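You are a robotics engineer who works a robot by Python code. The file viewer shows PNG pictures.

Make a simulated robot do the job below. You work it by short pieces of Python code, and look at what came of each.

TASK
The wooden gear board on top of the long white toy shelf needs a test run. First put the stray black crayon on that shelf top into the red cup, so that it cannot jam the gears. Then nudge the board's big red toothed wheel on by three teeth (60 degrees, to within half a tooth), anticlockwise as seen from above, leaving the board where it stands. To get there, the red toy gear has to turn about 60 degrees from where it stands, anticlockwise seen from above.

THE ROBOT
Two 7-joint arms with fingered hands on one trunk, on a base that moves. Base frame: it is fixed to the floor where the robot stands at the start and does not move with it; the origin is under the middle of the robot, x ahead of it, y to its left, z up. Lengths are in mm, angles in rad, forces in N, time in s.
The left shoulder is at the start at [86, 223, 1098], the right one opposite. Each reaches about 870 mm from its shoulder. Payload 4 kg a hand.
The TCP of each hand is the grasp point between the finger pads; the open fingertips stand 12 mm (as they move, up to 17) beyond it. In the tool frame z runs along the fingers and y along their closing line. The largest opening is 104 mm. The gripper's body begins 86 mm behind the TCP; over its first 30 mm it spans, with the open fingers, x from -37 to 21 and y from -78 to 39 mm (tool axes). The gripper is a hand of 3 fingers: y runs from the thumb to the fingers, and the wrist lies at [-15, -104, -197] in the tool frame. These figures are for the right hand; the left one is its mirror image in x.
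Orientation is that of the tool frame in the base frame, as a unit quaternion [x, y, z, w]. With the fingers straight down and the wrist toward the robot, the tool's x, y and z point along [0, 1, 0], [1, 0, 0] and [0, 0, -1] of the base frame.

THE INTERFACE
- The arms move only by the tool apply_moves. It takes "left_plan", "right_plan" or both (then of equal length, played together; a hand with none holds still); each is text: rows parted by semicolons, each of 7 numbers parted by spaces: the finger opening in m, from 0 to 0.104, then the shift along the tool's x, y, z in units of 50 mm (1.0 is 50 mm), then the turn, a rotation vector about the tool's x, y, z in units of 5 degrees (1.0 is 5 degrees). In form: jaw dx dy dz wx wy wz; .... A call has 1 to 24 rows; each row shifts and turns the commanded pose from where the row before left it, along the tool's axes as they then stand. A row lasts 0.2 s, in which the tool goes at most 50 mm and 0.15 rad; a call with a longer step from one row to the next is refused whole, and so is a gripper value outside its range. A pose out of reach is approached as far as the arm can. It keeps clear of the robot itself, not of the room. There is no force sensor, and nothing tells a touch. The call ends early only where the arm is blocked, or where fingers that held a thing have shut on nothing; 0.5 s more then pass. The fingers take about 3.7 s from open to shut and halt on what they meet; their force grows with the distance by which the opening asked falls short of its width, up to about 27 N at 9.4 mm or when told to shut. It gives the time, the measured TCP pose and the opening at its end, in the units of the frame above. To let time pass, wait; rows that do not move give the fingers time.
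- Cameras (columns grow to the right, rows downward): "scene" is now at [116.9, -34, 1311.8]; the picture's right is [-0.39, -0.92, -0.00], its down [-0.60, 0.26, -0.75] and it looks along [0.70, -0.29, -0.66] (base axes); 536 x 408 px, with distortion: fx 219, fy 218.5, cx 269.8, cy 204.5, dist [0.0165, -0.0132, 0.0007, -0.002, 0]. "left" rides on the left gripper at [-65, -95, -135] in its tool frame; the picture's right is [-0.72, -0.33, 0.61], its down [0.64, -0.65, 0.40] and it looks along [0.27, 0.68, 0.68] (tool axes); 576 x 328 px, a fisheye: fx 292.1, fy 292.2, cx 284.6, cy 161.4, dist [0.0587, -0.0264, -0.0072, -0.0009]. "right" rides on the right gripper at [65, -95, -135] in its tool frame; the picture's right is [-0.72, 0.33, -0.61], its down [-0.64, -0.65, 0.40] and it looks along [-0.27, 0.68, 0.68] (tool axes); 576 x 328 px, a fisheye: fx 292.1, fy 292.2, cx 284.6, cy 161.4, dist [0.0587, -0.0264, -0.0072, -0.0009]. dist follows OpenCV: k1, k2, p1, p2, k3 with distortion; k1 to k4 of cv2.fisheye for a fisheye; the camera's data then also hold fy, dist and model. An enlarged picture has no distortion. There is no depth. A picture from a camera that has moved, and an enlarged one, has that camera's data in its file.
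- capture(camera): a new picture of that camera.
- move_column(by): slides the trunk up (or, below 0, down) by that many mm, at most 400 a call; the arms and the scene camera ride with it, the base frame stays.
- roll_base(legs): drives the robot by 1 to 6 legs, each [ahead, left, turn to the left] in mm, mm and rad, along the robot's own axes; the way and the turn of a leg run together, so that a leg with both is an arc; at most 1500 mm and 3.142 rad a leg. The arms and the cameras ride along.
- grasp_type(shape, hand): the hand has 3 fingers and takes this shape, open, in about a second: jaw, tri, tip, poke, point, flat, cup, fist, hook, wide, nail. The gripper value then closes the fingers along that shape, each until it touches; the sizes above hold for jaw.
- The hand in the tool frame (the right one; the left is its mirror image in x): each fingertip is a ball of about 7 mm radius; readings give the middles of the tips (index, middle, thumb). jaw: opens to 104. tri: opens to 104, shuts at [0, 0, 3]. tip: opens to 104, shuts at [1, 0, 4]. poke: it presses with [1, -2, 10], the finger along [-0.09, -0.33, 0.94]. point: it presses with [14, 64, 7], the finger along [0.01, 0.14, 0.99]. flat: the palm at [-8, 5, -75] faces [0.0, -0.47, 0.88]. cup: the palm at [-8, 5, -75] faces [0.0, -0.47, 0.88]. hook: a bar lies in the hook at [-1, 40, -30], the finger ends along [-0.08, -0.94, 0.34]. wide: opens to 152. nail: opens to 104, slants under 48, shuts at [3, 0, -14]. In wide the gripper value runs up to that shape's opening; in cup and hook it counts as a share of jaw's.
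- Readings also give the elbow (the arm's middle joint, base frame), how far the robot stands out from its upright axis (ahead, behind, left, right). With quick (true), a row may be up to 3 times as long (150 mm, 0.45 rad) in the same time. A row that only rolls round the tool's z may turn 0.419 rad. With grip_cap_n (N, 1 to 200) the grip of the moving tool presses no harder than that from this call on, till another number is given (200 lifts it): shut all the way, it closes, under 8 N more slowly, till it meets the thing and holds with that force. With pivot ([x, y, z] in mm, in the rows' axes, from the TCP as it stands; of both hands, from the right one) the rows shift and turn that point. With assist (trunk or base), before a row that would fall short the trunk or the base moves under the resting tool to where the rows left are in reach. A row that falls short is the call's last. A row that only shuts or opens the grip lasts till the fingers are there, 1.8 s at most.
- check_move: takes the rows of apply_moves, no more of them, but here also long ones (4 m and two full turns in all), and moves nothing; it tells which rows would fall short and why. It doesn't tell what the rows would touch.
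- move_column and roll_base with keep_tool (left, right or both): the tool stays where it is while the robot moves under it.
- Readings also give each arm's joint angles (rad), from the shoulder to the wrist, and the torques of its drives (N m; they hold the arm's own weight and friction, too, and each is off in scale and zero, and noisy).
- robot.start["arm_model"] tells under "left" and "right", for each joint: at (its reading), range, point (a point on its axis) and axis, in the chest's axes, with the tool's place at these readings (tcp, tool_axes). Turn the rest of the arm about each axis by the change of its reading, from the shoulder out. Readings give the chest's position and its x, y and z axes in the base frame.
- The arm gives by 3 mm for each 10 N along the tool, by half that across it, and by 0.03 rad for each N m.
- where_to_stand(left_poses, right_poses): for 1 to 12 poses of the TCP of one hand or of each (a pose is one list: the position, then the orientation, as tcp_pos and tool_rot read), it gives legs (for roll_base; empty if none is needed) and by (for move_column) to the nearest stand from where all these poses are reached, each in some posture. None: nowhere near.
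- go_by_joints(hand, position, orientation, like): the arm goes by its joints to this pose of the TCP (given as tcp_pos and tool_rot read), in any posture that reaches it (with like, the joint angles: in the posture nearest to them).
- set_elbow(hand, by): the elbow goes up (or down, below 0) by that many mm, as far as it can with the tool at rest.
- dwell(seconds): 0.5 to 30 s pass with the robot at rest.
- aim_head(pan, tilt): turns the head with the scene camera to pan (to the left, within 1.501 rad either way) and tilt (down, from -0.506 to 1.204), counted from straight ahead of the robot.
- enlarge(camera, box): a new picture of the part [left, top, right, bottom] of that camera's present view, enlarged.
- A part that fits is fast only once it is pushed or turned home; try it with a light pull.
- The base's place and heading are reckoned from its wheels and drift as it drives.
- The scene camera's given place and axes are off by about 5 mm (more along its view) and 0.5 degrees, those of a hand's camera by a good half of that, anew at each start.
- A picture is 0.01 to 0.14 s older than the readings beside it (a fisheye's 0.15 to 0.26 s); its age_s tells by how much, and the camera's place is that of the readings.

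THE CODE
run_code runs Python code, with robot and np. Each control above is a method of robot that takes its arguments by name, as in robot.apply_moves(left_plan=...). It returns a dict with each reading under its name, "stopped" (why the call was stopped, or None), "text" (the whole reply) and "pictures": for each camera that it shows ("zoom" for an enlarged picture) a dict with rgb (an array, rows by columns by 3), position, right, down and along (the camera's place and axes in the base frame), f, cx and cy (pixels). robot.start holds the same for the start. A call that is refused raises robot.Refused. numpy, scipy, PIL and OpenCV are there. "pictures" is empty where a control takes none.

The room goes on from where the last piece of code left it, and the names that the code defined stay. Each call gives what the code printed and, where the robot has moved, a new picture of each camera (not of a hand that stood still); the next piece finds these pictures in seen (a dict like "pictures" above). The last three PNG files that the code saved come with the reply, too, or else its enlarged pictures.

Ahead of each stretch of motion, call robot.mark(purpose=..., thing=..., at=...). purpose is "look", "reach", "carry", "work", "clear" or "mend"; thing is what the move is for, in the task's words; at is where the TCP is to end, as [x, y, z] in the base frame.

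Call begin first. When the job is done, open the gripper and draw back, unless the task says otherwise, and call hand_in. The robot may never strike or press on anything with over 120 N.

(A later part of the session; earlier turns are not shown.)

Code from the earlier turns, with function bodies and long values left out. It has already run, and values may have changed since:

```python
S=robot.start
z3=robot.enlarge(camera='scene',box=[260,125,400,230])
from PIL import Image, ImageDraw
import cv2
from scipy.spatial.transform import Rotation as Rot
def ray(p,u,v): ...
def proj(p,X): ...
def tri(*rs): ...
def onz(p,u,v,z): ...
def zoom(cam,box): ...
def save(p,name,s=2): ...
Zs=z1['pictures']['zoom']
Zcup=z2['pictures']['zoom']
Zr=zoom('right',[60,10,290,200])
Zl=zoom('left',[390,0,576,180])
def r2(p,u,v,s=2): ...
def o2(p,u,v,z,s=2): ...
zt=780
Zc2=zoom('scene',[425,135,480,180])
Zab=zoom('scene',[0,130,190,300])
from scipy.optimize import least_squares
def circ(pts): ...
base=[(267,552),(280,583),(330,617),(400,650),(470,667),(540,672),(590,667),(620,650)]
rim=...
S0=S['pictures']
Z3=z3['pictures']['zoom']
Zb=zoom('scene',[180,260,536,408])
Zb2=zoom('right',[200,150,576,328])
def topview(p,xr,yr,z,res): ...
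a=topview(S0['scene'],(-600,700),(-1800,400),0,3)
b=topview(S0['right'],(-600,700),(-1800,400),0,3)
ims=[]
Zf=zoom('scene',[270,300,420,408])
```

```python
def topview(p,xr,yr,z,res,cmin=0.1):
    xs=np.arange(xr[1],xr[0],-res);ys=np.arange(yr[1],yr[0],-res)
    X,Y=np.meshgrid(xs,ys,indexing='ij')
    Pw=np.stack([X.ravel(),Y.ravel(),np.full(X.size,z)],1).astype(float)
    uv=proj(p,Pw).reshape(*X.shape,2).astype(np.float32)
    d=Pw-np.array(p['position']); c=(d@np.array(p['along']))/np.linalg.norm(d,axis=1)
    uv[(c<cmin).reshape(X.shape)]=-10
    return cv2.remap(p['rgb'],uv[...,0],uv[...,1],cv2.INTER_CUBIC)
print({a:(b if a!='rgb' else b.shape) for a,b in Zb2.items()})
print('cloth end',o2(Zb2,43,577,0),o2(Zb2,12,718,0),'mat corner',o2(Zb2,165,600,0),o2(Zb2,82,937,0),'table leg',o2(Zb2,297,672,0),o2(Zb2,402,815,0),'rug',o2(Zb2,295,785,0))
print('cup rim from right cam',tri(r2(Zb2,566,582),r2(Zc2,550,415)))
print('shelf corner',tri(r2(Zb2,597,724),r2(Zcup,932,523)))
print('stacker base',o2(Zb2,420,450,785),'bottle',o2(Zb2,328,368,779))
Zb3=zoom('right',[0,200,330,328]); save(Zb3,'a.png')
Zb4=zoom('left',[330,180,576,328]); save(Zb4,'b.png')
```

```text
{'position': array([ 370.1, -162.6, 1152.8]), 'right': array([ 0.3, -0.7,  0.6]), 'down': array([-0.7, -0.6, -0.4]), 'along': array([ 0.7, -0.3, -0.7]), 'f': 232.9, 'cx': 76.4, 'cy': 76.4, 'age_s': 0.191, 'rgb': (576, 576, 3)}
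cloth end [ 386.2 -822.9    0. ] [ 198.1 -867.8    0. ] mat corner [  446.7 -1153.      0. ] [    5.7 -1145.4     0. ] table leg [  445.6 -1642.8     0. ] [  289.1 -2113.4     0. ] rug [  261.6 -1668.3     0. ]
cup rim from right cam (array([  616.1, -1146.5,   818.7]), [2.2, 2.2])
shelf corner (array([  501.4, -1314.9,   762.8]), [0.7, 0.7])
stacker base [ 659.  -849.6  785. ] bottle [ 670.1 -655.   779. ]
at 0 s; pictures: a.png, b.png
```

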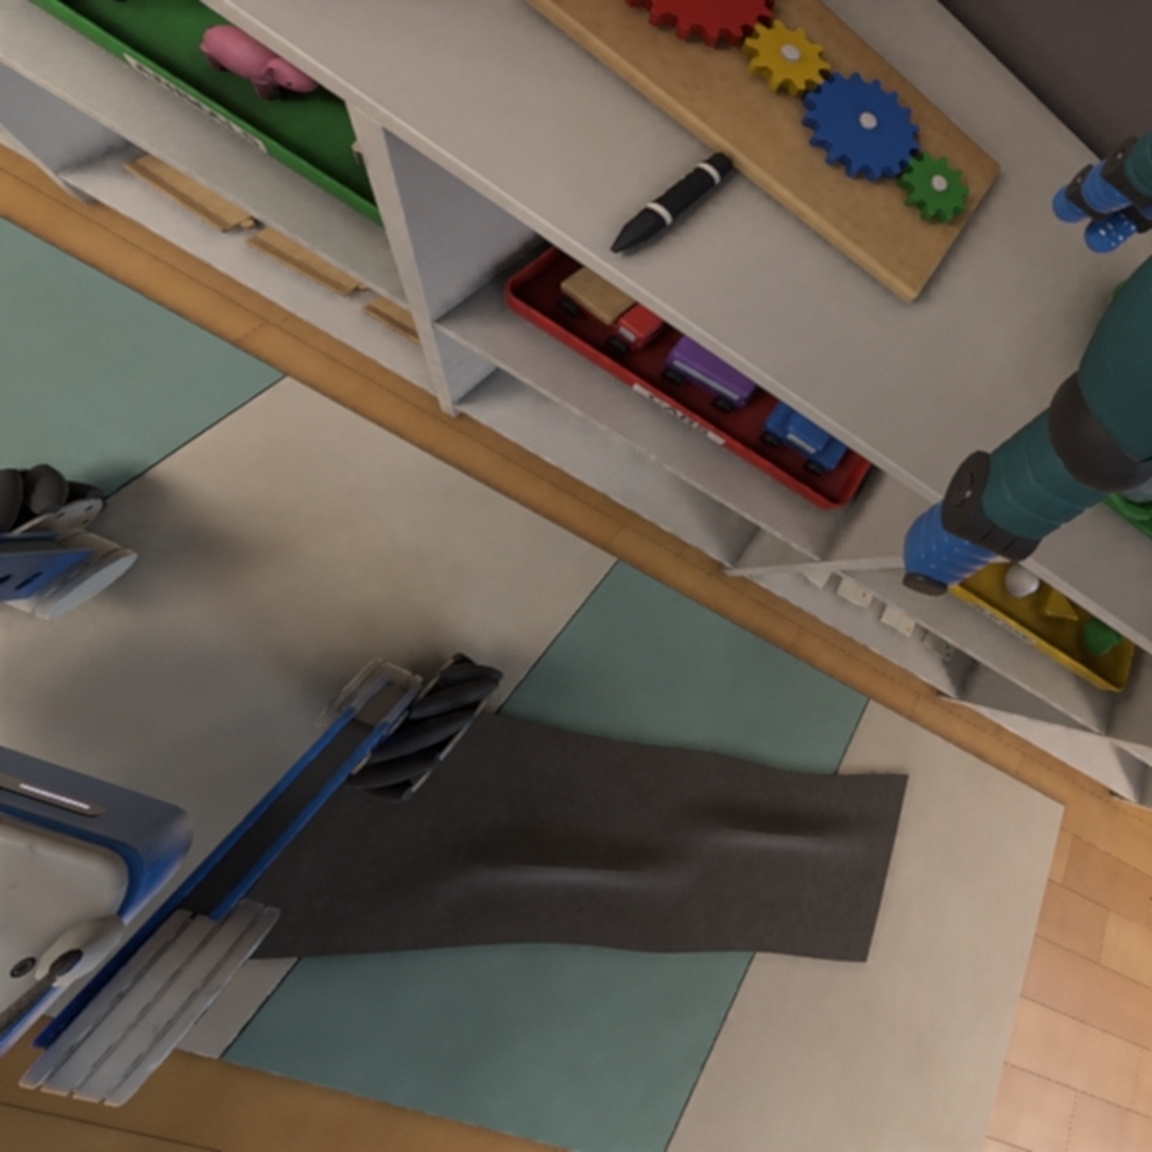

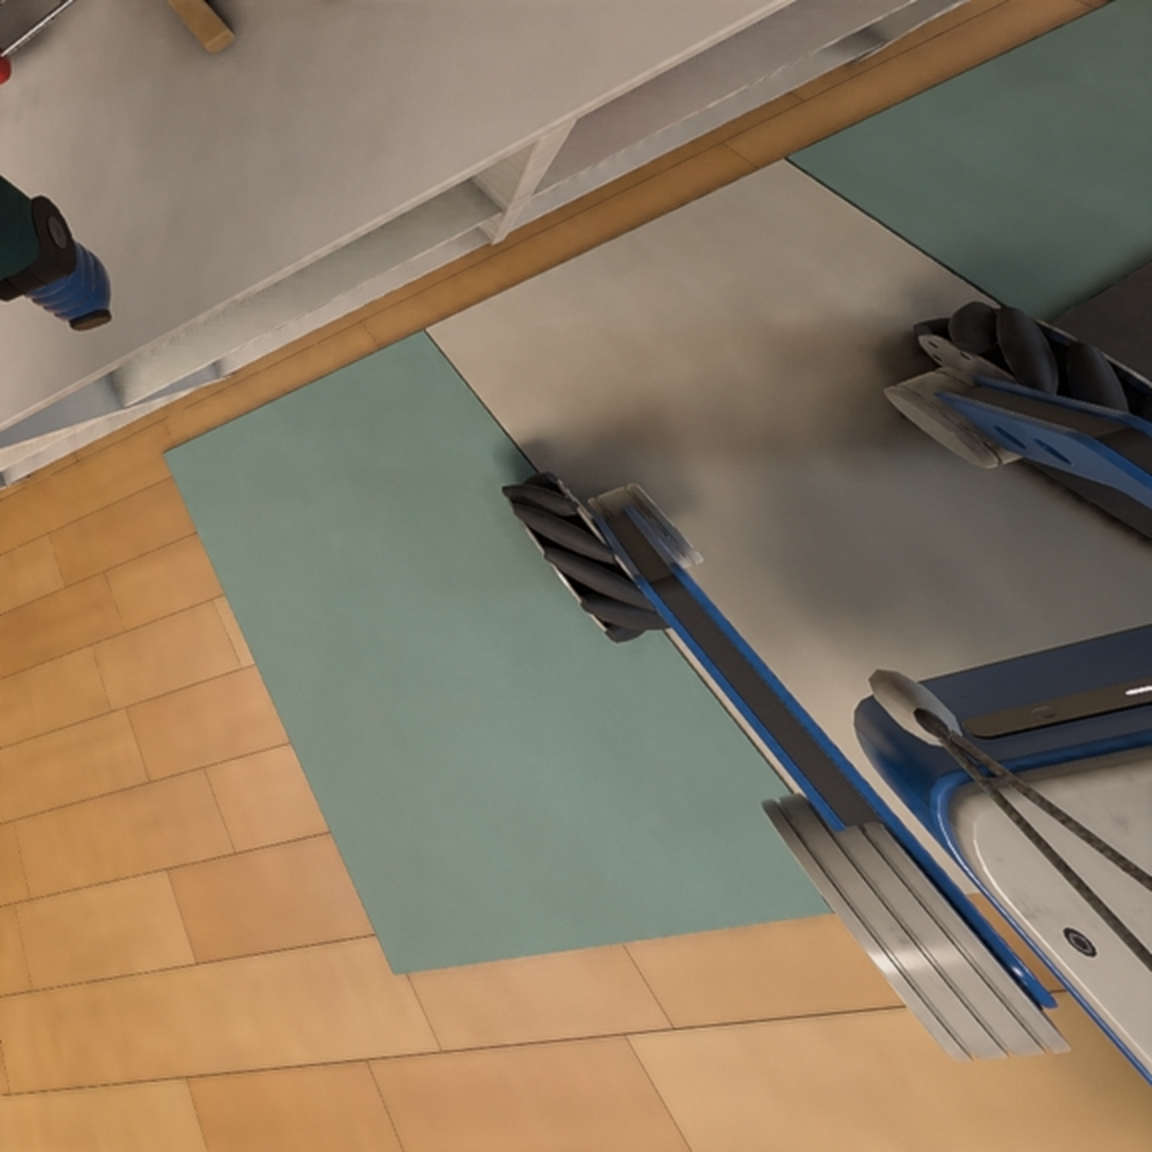

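```python
Zb5=zoom('right',[60,318,520,328]); save(Zb5,'a.png')
from scipy.spatial.transform import Slerp
last=dict(S)
cmd={h:(np.array(S[h+'_tcp_pos'],float),Rot.from_quat(S[h+'_tool_rot'])) for h in ('left','right')}
R0=Rot.from_matrix(np.array([[0,1,0],[1,0,0],[0,0,-1.]]).T)
def RZ(a): return Rot.from_euler('z',a,degrees=True)
def RY(a): return Rot.from_euler('y',a,degrees=True)
def RX(a): return Rot.from_euler('x',a,degrees=True)
def rows_from(p0,Ra,poses,jaws):
    out=[];p=p0;R=Ra
    if np.isscalar(jaws): jaws=[jaws]*len(poses)
    for (q,Q),j in zip(poses,jaws):
        d=R.inv().apply(q-p)/50; w=np.degrees((R.inv()*Q).as_rotvec())/5
        out.append('%.4f %.4f %.4f %.4f %.4f %.4f %.4f'%(j/1000,*d,*w)); p=q;R=Q
    return '; '.join(out)
def ease(n):
    t=np.arange(1,n+1)/n; return 0.5*t+0.5*(3*t**2-2*t**3)
def seg(p0,Ra,p1,Rb,n,via=None,e=True):
    p0=np.array(p0,float);p1=np.array(p1,float)
    ts=ease(n) if e else np.arange(1,n+1)/n
    sl=Slerp([0,1],Rot.concatenate([Ra,Rb]))
    c=(p0+p1)/2 if via is None else np.array(via,float)
    return [((1-t)**2*p0+2*t*(1-t)*c+t*t*p1,sl(min(t,1))) for t in ts]
def cur(h): return np.array(last[h+'_tcp_pos'],float),Rot.from_quat(last[h+'_tool_rot'])
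def show(r,h):
    global last
    last.update({k:v for k,v in r.items() if k!='pictures'})
    print('stopped',r['stopped'])
    for k in ('time_s',h+'_tcp_pos',h+'_tool_rot',h+'_grip_width',h+'_fingertips',h+'_joint angles',h+'_joint torques',h+'_elbow','chest position','robot x, y, heading'): print(' ',k,r.get(k))
AM=S['arm_model']
def fk(h,q):
    m=AM[h];R=np.eye(3);t=np.zeros(3);pts=[];axs=[]
    for i in range(7):
        a=np.array(m['axis'][i]);a=a/np.linalg.norm(a);p=np.array(m['point'][i])
        pts.append(R@p+t);axs.append(R@a)
        Ri=Rot.from_rotvec(a*(q[i]-m['at'][i])).as_matrix()
        t=R@(p-Ri@p)+t;R=R@Ri
    return R@np.array(m['tcp'])+t,R@np.array(m['tool_axes']).T,np.array(pts),np.array(axs)
def ik(h,p,Rt,chest,q0=None):
    m=AM[h];lo,hi=np.array(m['range']).T
    C=np.array(S['chest axes']).T
    pc=C.T@(np.array(p)-chest);Rc=C.T@Rt.as_matrix()
    q0=np.array(m['at'] if q0 is None else q0)
    def f(q):
        a,b,_,_=fk(h,q);return np.r_[a-pc,300*Rot.from_matrix(b.T@Rc).as_rotvec(),0.5*(q-q0)]
    r=least_squares(f,np.clip(q0,lo+.01,hi-.01),bounds=(lo,hi))
    return r.x,np.linalg.norm(r.fun[:6]),(C@fk(h,r.x)[2].T).T+chest
ch=np.array(S['chest position'])
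for yaw in (90,):
  for z in (880,790):
    q,e,pts=ik('right',[555,-89,z],RZ(yaw)*R0,ch);print(yaw,z,q.round(2).tolist(),round(e,1),pts[3],pts[5])
p0,Ra=cur('right')
pl=seg(p0,Ra,[555,-89,860],RZ(90)*R0,14,via=[530,-110,980])+seg([555,-89,860],RZ(90)*R0,[555,-89,775],RZ(90)*R0,4)
print(robot.check_move(right_plan=rows_from(p0,Ra,pl,40))['text'])
for by in (-500,-600):
  for yaw,tilt in ((90,50),(60,50),(45,55),(30,55),(0,-50),(0,50)):
    q,e,pts=ik('right',[610,-1125,850],RZ(yaw)*R0*RY(-tilt),ch+[0,by,0]);print(by,yaw,tilt,q.round(2).tolist(),round(e,1),pts[3],pts[5])
  for yaw in (-30,0,30,60):
    q,e,pts=ik('left',[671,30,830],RZ(yaw)*R0,ch+[0,by,0]);print('L',by,yaw,q.round(2).tolist(),round(e,1),pts[3],pts[5])
```

```text
90 880 [0.79, 0.52, -0.32, 1.61, 1.35, -1.7, -0.76] 0.0 [ 328.8 -340.8  924.5] [ 570.2 -193.4 1077.3]
90 790 [0.67, 0.51, -0.4, 1.55, 1.29, -1.55, -0.9] 0.0 [ 301.8 -343.1  893.3] [ 570.2 -193.4  987.3]
every row is in reach
right fingertips at the last pose, as now bent (base frame): [[550.0, -31.0, 769.0], [567.0, -30.0, 768.0], [556.0, -148.0, 771.0]]
-500 90 50 [0.86, 1.04, 0.42, 0.19, 1.31, -1.61, -2.8] 1.2 [ 277.2 -975.4 1044. ] [  467.8 -1228.2   988.7]
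-500 60 50 [0.28, 0.87, 0.47, 1.2, 1.34, -1.13, -1.94] 0.0 [ 174.6 -972.5  913.6] [  435.4 -1144.7   988.4]
-500 45 55 [0.09, 1.03, 0.2, 1.43, 1.22, -0.67, -1.43] 0.0 [  122.  -1001.1   935.8] [  428.1 -1090.7   975.5]
-500 30 55 [0.26, 1.5, -0.53, 1.54, 0.51, -0.4, -0.02] 0.0 [  134.9 -1039.5  1066.2] [  443.2 -1044.8   975.5]
-500 0 -50 [0.94, 0.98, 1.48, 0.19, 0.19, -1.59, -0.7] 57.8 [ 274.6 -976.7 1040.7] [  461.6 -1231.1   980.7]
-500 0 50 [0.47, 1.29, -0.53, 1.5, 0.36, -1.04, 0.23] 0.0 [  187.9 -1018.2  1022.1] [ 505.6 -983.6  988.4]
L -500 -30 [0.87, 0.86, 0.1, 0.6, 1.08, -1.37, -1.03] 0.0 [ 312.   -67.9 1006.3] [ 588.2   95.3 1027.2]
L -500 0 [0.64, 0.88, 0.03, 1.04, 0.89, -1.22, -0.25] 0.0 [266.5 -49.3 961.4] [ 566.6   45.1 1027.2]
L -500 30 [0.62, 0.89, -0.1, 1.2, 0.58, -1.27, 0.47] 0.0 [261.7 -48.  957.3] [ 573.    -9.1 1027.2]
L -500 60 [0.73, 0.85, -0.22, 1.14, 0.33, -1.49, 1.03] 0.0 [290.3 -67.1 966.7] [ 605.7  -52.8 1027.2]
-600 90 50 [0.66, 1.51, -1.0, 1.15, -0.26, 0.93, 0.44] 0.0 [  180.  -1130.   1088.8] [  468.7 -1229.4   988.4]
-600 60 50 [0.13, 0.87, 0.3, 1.57, 1.26, -0.97, -1.58] 0.0 [  135.  -1073.7   898.8] [  435.4 -1144.7   988.4]
-600 45 55 [0.25, 1.56, -0.58, 1.75, 0.46, -0.32, -0.01] 0.0 [  128.8 -1141.5  1081.2] [  428.1 -1090.7   975.5]
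-600 30 55 [0.26, 1.41, -0.48, 1.8, 0.32, -0.71, 0.11] 0.0 [  141.4 -1134.8  1039.8] [  443.2 -1044.8   975.5]
-600 0 -50 [0.77, 0.93, 0.34, 0.4, 1.43, -1.54, -0.48] 0.0 [  281.1 -1058.6  1000.9] [  505.6 -1285.8   965.2]
-600 0 50 [0.54, 1.22, -0.62, 1.71, 0.28, -1.3, 0.35] 0.0 [  209.4 -1106.4  1010.5] [ 505.6 -983.6  988.4]
L -600 -30 [1.15, 0.87, 1.45, 0.19, -0.3, -1.32, -1.45] 39.8 [ 321.5 -159.2 1066.9] [ 553.5   60.2 1029.7]
L -600 0 [1.04, 0.94, 0.03, 0.23, 0.97, -1.06, -0.78] 0.1 [ 324.5 -164.2 1058.5] [ 566.5   45.  1027.2]
L -600 30 [0.76, 0.96, -0.09, 0.78, 0.7, -1.09, 0.18] 0.0 [ 282.6 -143.8  997.9] [ 573.    -9.1 1027.2]
L -600 60 [0.84, 0.92, -0.24, 0.76, 0.41, -1.24, 0.83] 0.0 [ 303.2 -159.3 1005.3] [ 605.7  -52.9 1027.2]
at 0 s; pictures: scene, a.png
```

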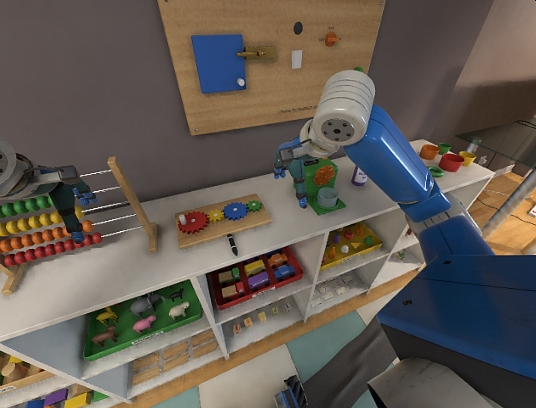

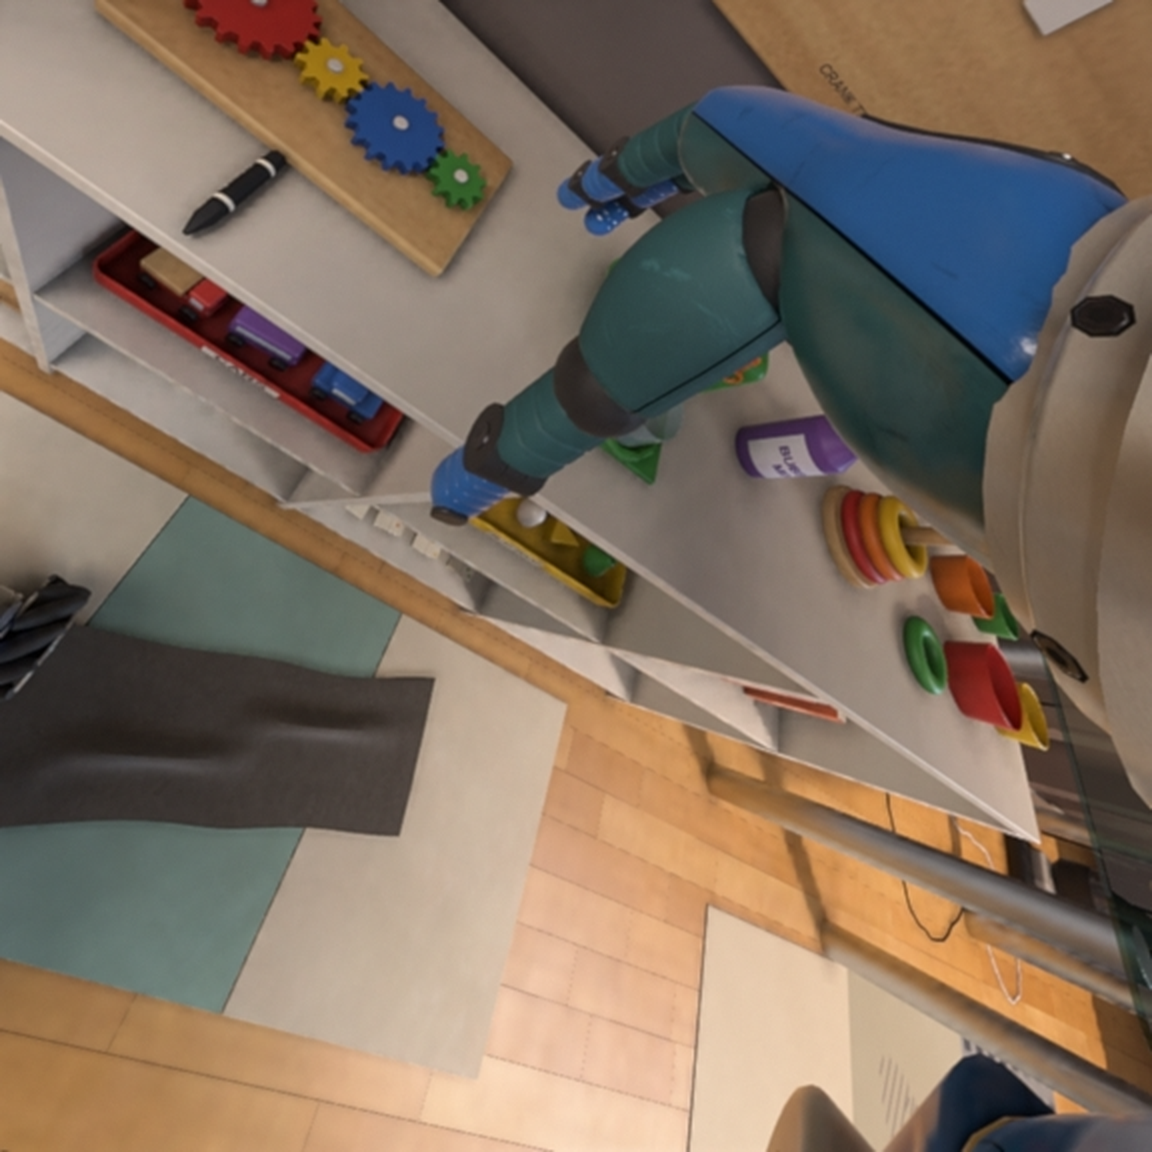

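```python
G0s=zoom('scene',[170,205,216,240]);G0r=zoom('right',[95,12,175,92]);G0l=zoom('left',[412,62,498,146])
C0r=zoom('right',[85,112,157,184]);C0s=zoom('scene',[210,228,256,262])
def tv(p,c,half,z,res): return topview(p,(c[0]-half,c[0]+half),(c[1]-half,c[1]+half),z,res)
Image.fromarray(np.hstack([tv(p,(672,3),62,810,0.25) for p in (G0s,G0r,G0l)])).save('a.png')
Image.fromarray(np.hstack([tv(p,(550,-89),62,786,0.25) for p in (C0s,C0r,Zl)])).save('b.png')
save(G0l,'c.png')
```

```text
at 0 s; pictures: a.png, b.png, c.png
```

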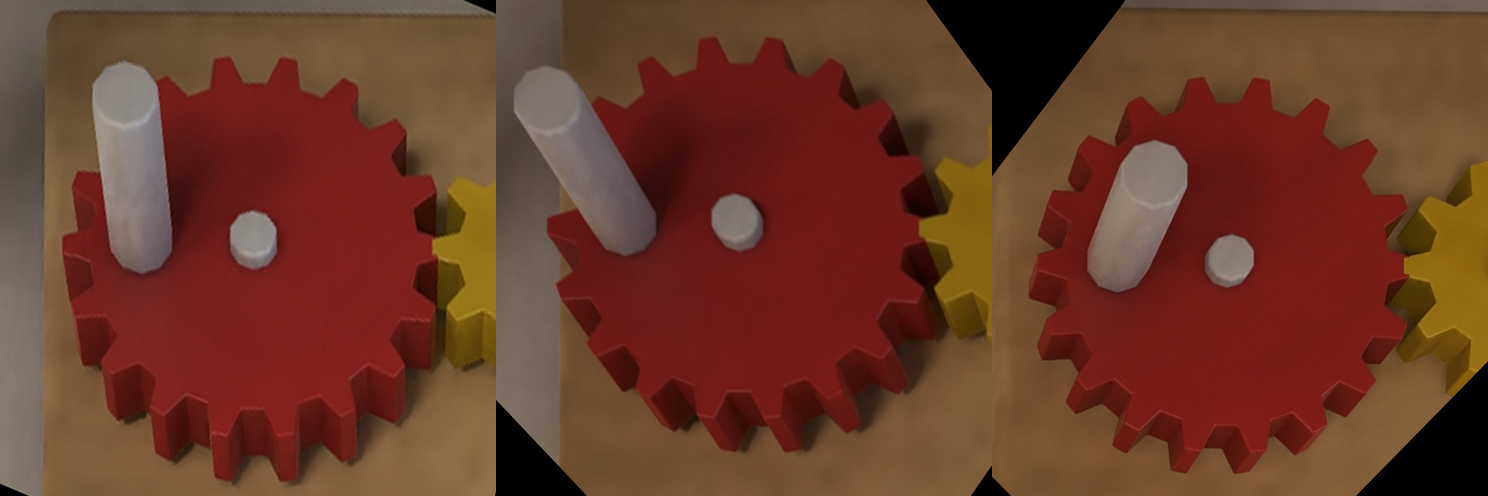

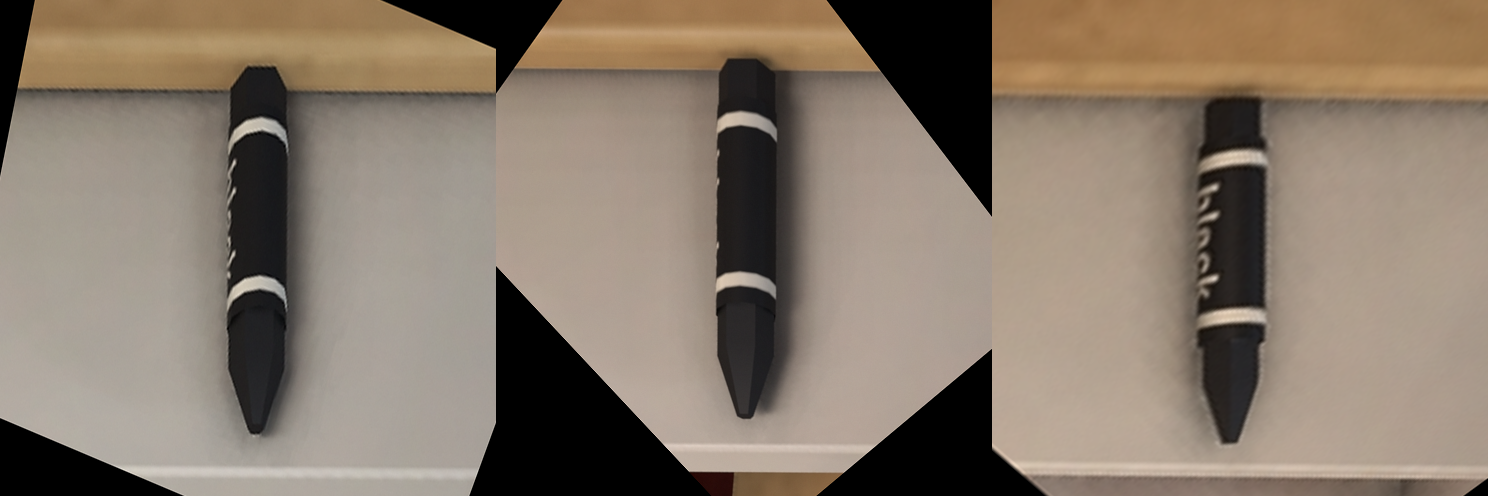

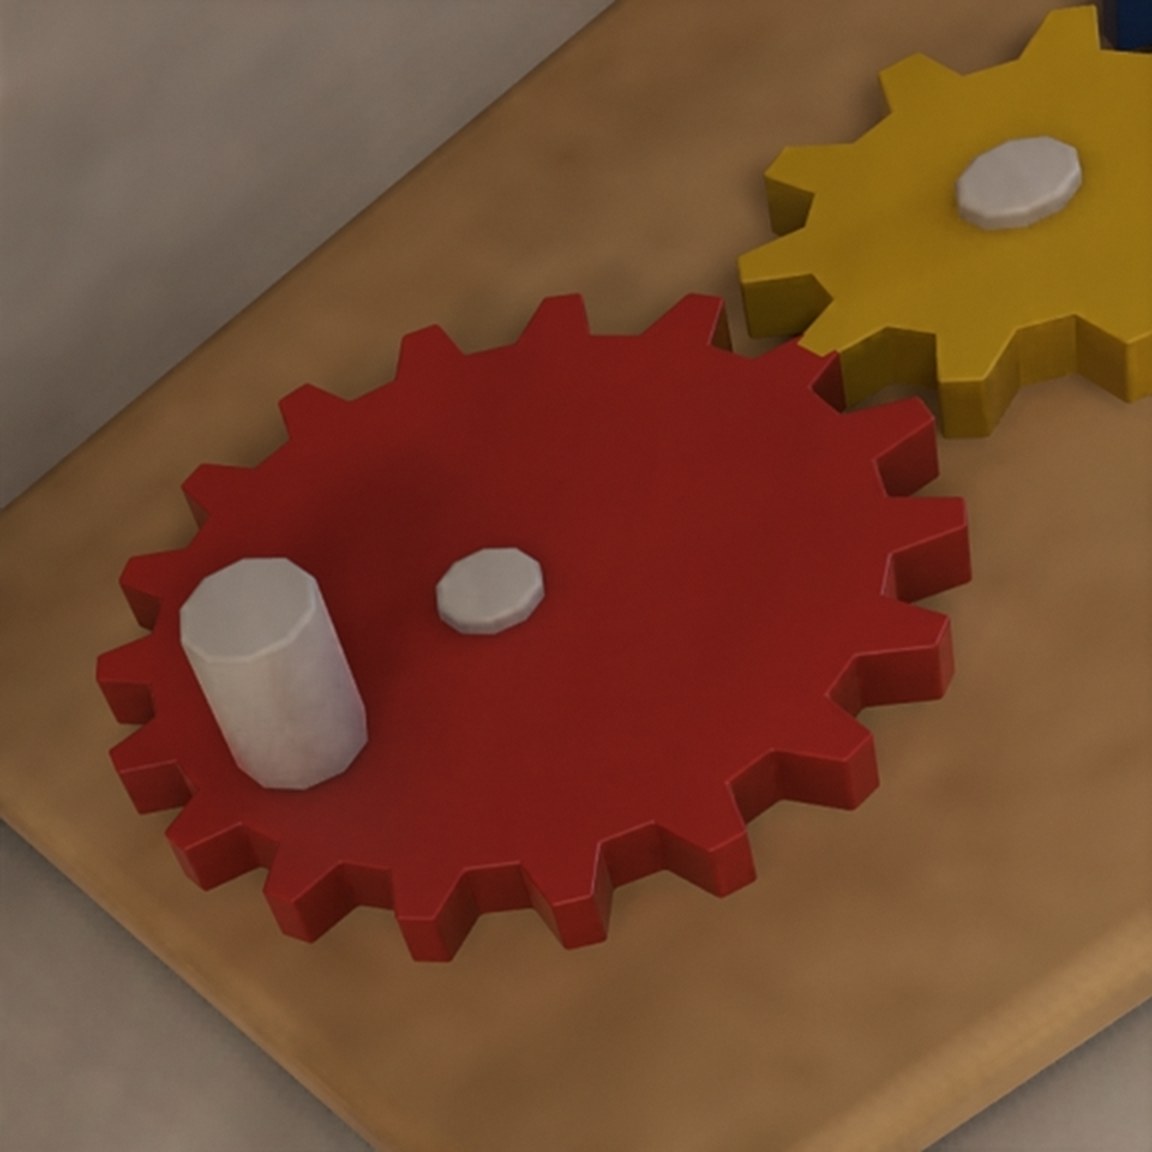

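```python
def go(h,poses,jaws,**kw):
    p0,Ra=cmd[h]
    r=robot.apply_moves(**{h+'_plan':rows_from(p0,Ra,poses,jaws)},**kw)
    cmd[h]=poses[-1]; show(r,h); return r
robot.mark(purpose='reach',thing='black crayon',at=[562,-89,775])
r=robot.grasp_type(shape='nail',hand='right'); show(r,'right')
Rg=RZ(90)*R0
p0,Ra=cmd['right']
pl=seg(p0,Ra,[560,-89,825],Rg,16,via=[545,-100,960])
r=go('right',pl,27)
print(r['text'])
```

```text
stopped None
  time_s 0.9
  right_tcp_pos [465.7, -226.9, 1016.7]
  right_tool_rot [0.707, 0.707, 0.0, 0.001]
  right_grip_width 98.7
  right_fingertips [[1.0, 58.1, 3.0], [-8.7, -2.5, -41.5], [-1.2, -58.7, 1.7]]
  right_joint angles [0.733, 0.97, -0.119, 2.325, 1.04, -1.986, 0.902]
  right_joint torques [10.77, 6.63, 5.17, 0.39, -0.48, 0.4, 0.06]
  right_elbow [274.4, -461.0, 996.0]
  chest position [-10.1, -0.3, 1094.5]
  robot x, y, heading [3.0, -0.1, 0.0]
stopped None
  time_s 5.3
  right_tcp_pos [560.7, -89.6, 822.9]
  right_tool_rot [-0.001, 1.0, -0.002, 0.001]
  right_grip_width 27.2
  right_fingertips [[1.6, 21.9, -14.1], [-9.2, -3.7, -47.3], [2.1, -21.0, -15.4]]
  right_joint angles [0.831, 0.668, -0.62, 1.504, 1.508, -1.401, -0.859]
  right_joint torques [14.41, 5.39, 6.75, 3.31, 0.43, 0.39, 0.05]
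  right_elbow [324.4, -375.8, 948.0]
  chest position [-9.6, 0.2, 1094.9]
  robot x, y, heading [3.0, -0.1, 0.0]
time_s: 5.3
left_tcp_pos: [554.1, 185.7, 1004.5]
left_tool_rot: [0.707, 0.707, 0.001, -0.001]
left_grip_width: 103.7
left_shape: jaw
left_fingertips: [[-5.8, 58.0, 2.8], [11.7, 59.3, 3.8], [0.3, -59.0, 1.9]]
left_joint angles: [0.848, 0.681, -0.225, 2.037, 0.714, -1.984, 0.709]
left_joint torques: [14.43, 8.62, 2.77, 4.03, -0.49, 0.45, 0.06]
left_elbow: [328.8, 384.0, 963.5]
right_tcp_pos: [560.7, -89.6, 822.9]
right_tool_rot: [-0.001, 1.0, -0.002, 0.001]
right_grip_width: 27.2
right_shape: nail
right_fingertips: [[1.6, 21.9, -14.1], [-9.2, -3.7, -47.3], [2.1, -21.0, -15.4]]
right_joint angles: [0.831, 0.668, -0.62, 1.504, 1.508, -1.401, -0.859]
right_joint torques: [14.41, 5.39, 6.75, 3.31, 0.43, 0.39, 0.05]
right_elbow: [324.4, -375.8, 948.0]
right joints allow a turn about the tool's z of: [2.094, -2.269]
trunk travel left (down, up): [-507.0, 433.0]
robot x, y, heading: [3.0, -0.1, 0.0]
stands out: [629.0, 305.0, 459.0, 455.0]
chest position: [-9.6, 0.2, 1094.9]
chest axes: [[1.0, 0.0, 0.0095], [0.0, 1.0, -0.0001], [-0.0095, 0.0001, 1.0]]
head pan, tilt: [-0.398, 0.724]
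at 5 s; pictures: scene, right
```

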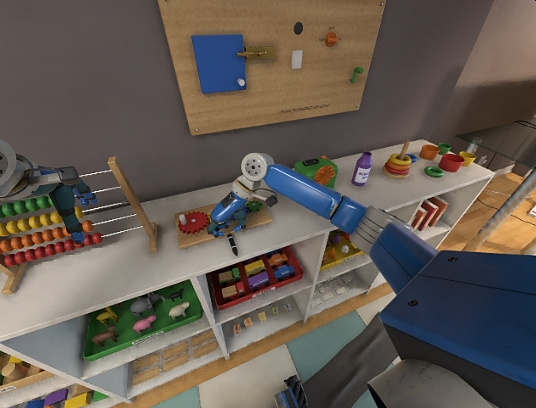

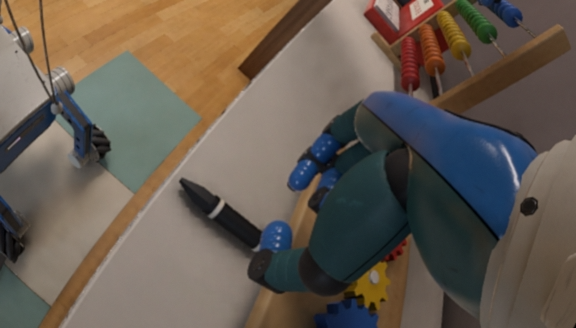

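```python
H1=zoom('right',[165,130,335,300]); H1s=zoom('scene',[200,205,270,260])
def tips(h):
    p,R=cur(h);return p+R.apply(np.array(last[h+'_fingertips']))
def over(p,name,pts,s=2,rad=None):
    im=Image.fromarray(p['rgb']);im=im.resize((im.width*s,im.height*s),Image.LANCZOS);d=ImageDraw.Draw(im)
    for X in pts:
        u,v=(proj(p,X)[0]+.5)*s-.5
        d.line([u-5,v,u+5,v],fill=(0,255,0));d.line([u,v-5,u,v+5],fill=(0,255,0))
        if rad:
            dd=np.array(X)-p['position'];dd/=np.linalg.norm(dd);a=np.cross(dd,[0,0,1]);a/=np.linalg.norm(a);b=np.cross(dd,a)
            c=(proj(p,[X+rad*(a*np.cos(t)+b*np.sin(t)) for t in np.linspace(0,6.283,40)])+.5)*s-.5
            d.line([tuple(x) for x in c],fill=(255,255,0))
    im.save(name)
T=tips('right');print(T)
over(H1,'a.png',T,rad=7);over(H1s,'b.png',T,rad=7)
Image.fromarray(np.hstack([tv(p,(550,-89),62,786,0.25) for p in (H1s,C0r,H1)])).save('c.png')
poseH1=cur('right')
```

```text
[[ 559.   -67.6  836.9]
 [ 569.8  -93.1  870.2]
 [ 558.6 -110.5  838.4]]
at 5 s; pictures: a.png, b.png, c.png
```

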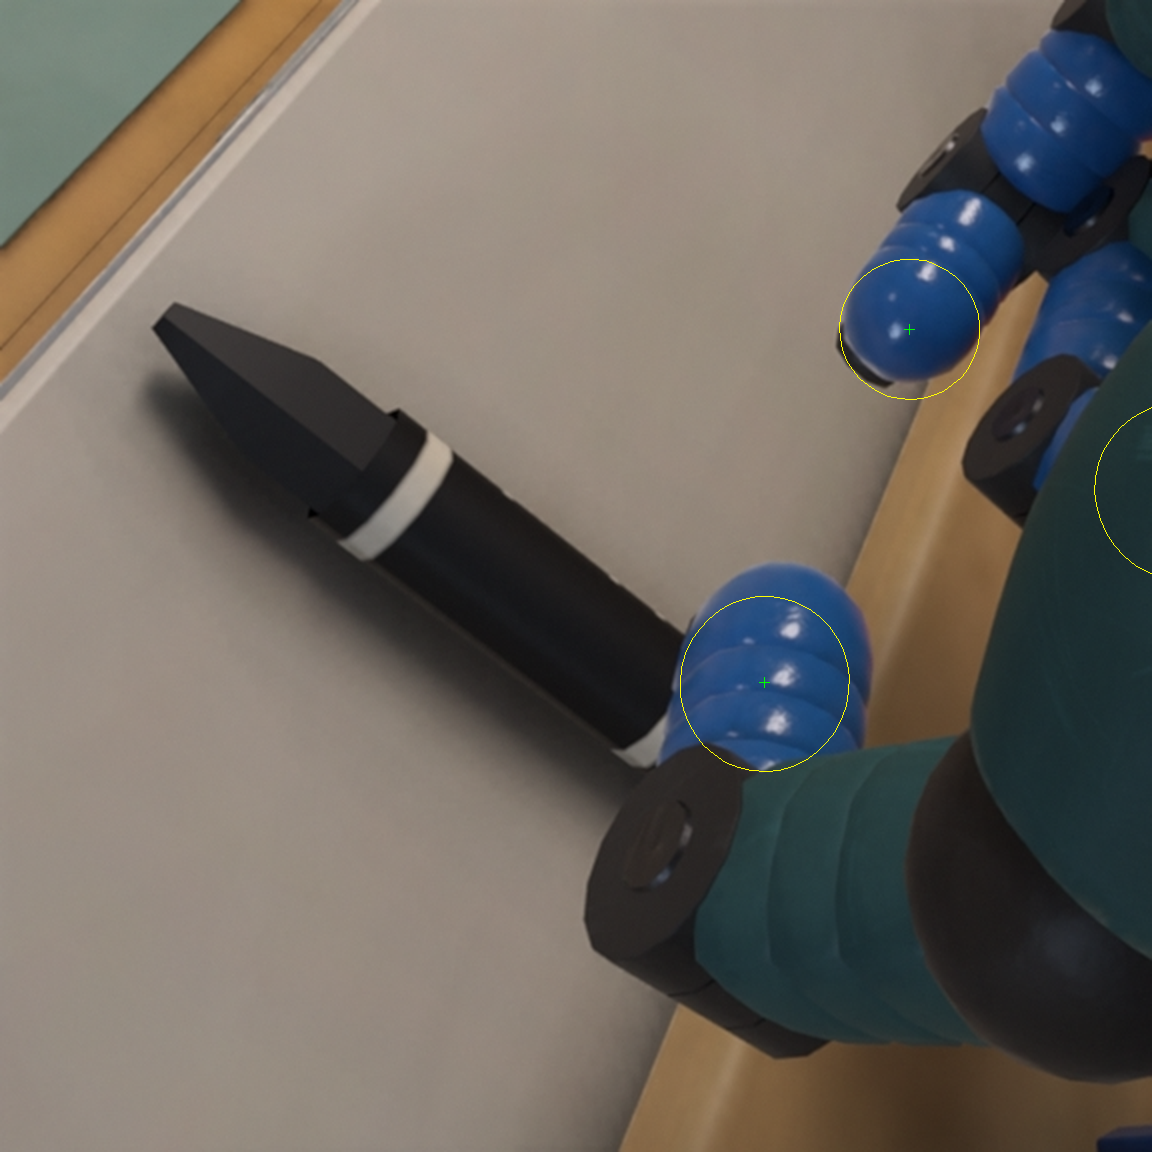

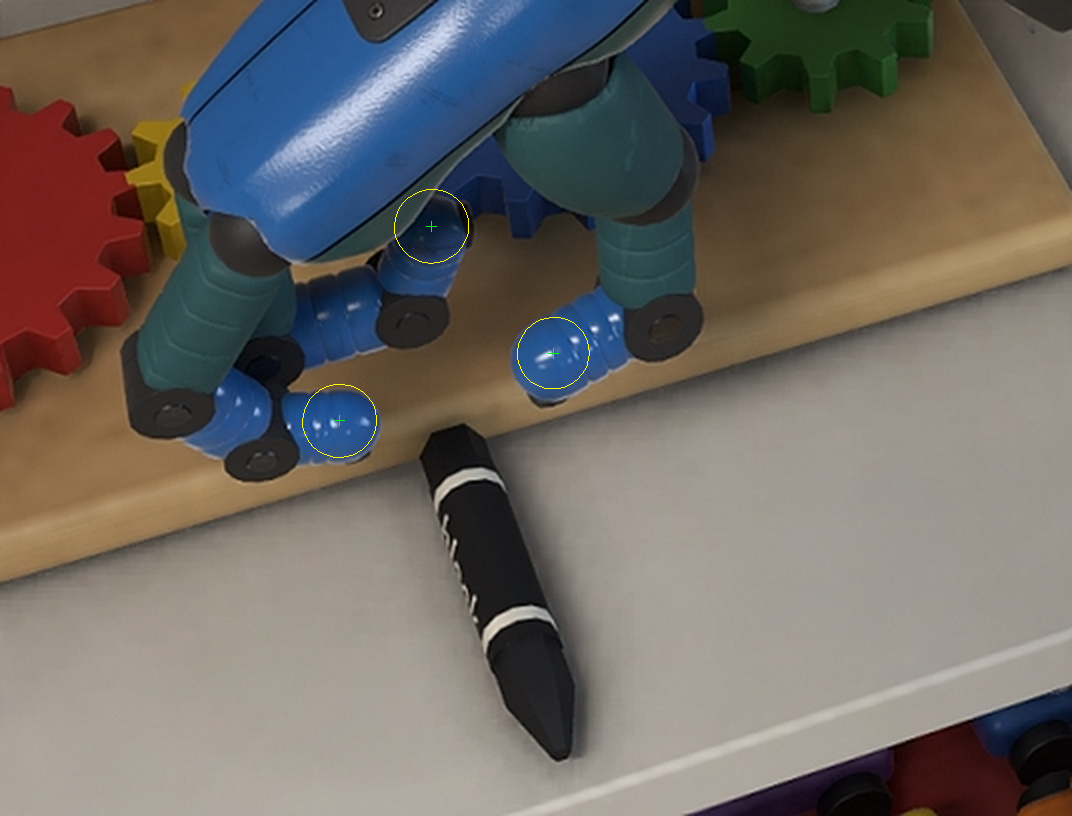

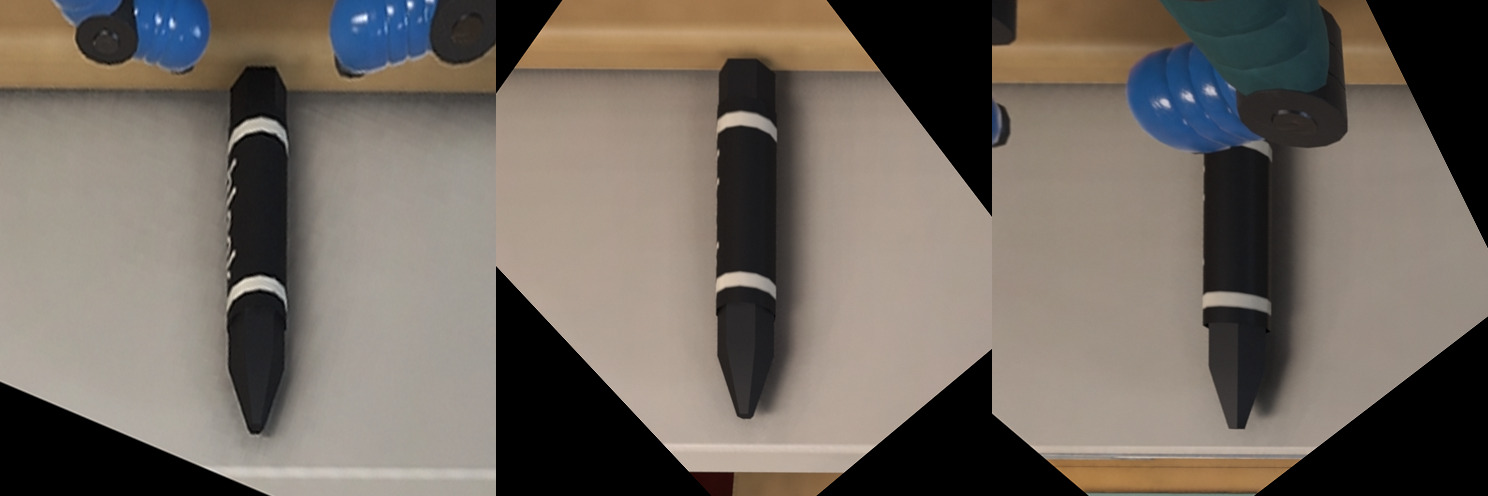

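```python
H1b=zoom('right',[310,235,410,328]); H1c=zoom('right',[40,30,220,210]); H1d=zoom('right',[400,0,576,130])
save(H1b,'a.png');save(H1c,'b.png');save(H1d,'c.png')
Zrow=zoom('scene',[290,120,500,220]); Zc3=zoom('scene',[405,130,480,190])
```

```text
at 5 s; pictures: a.png, b.png, c.png
```

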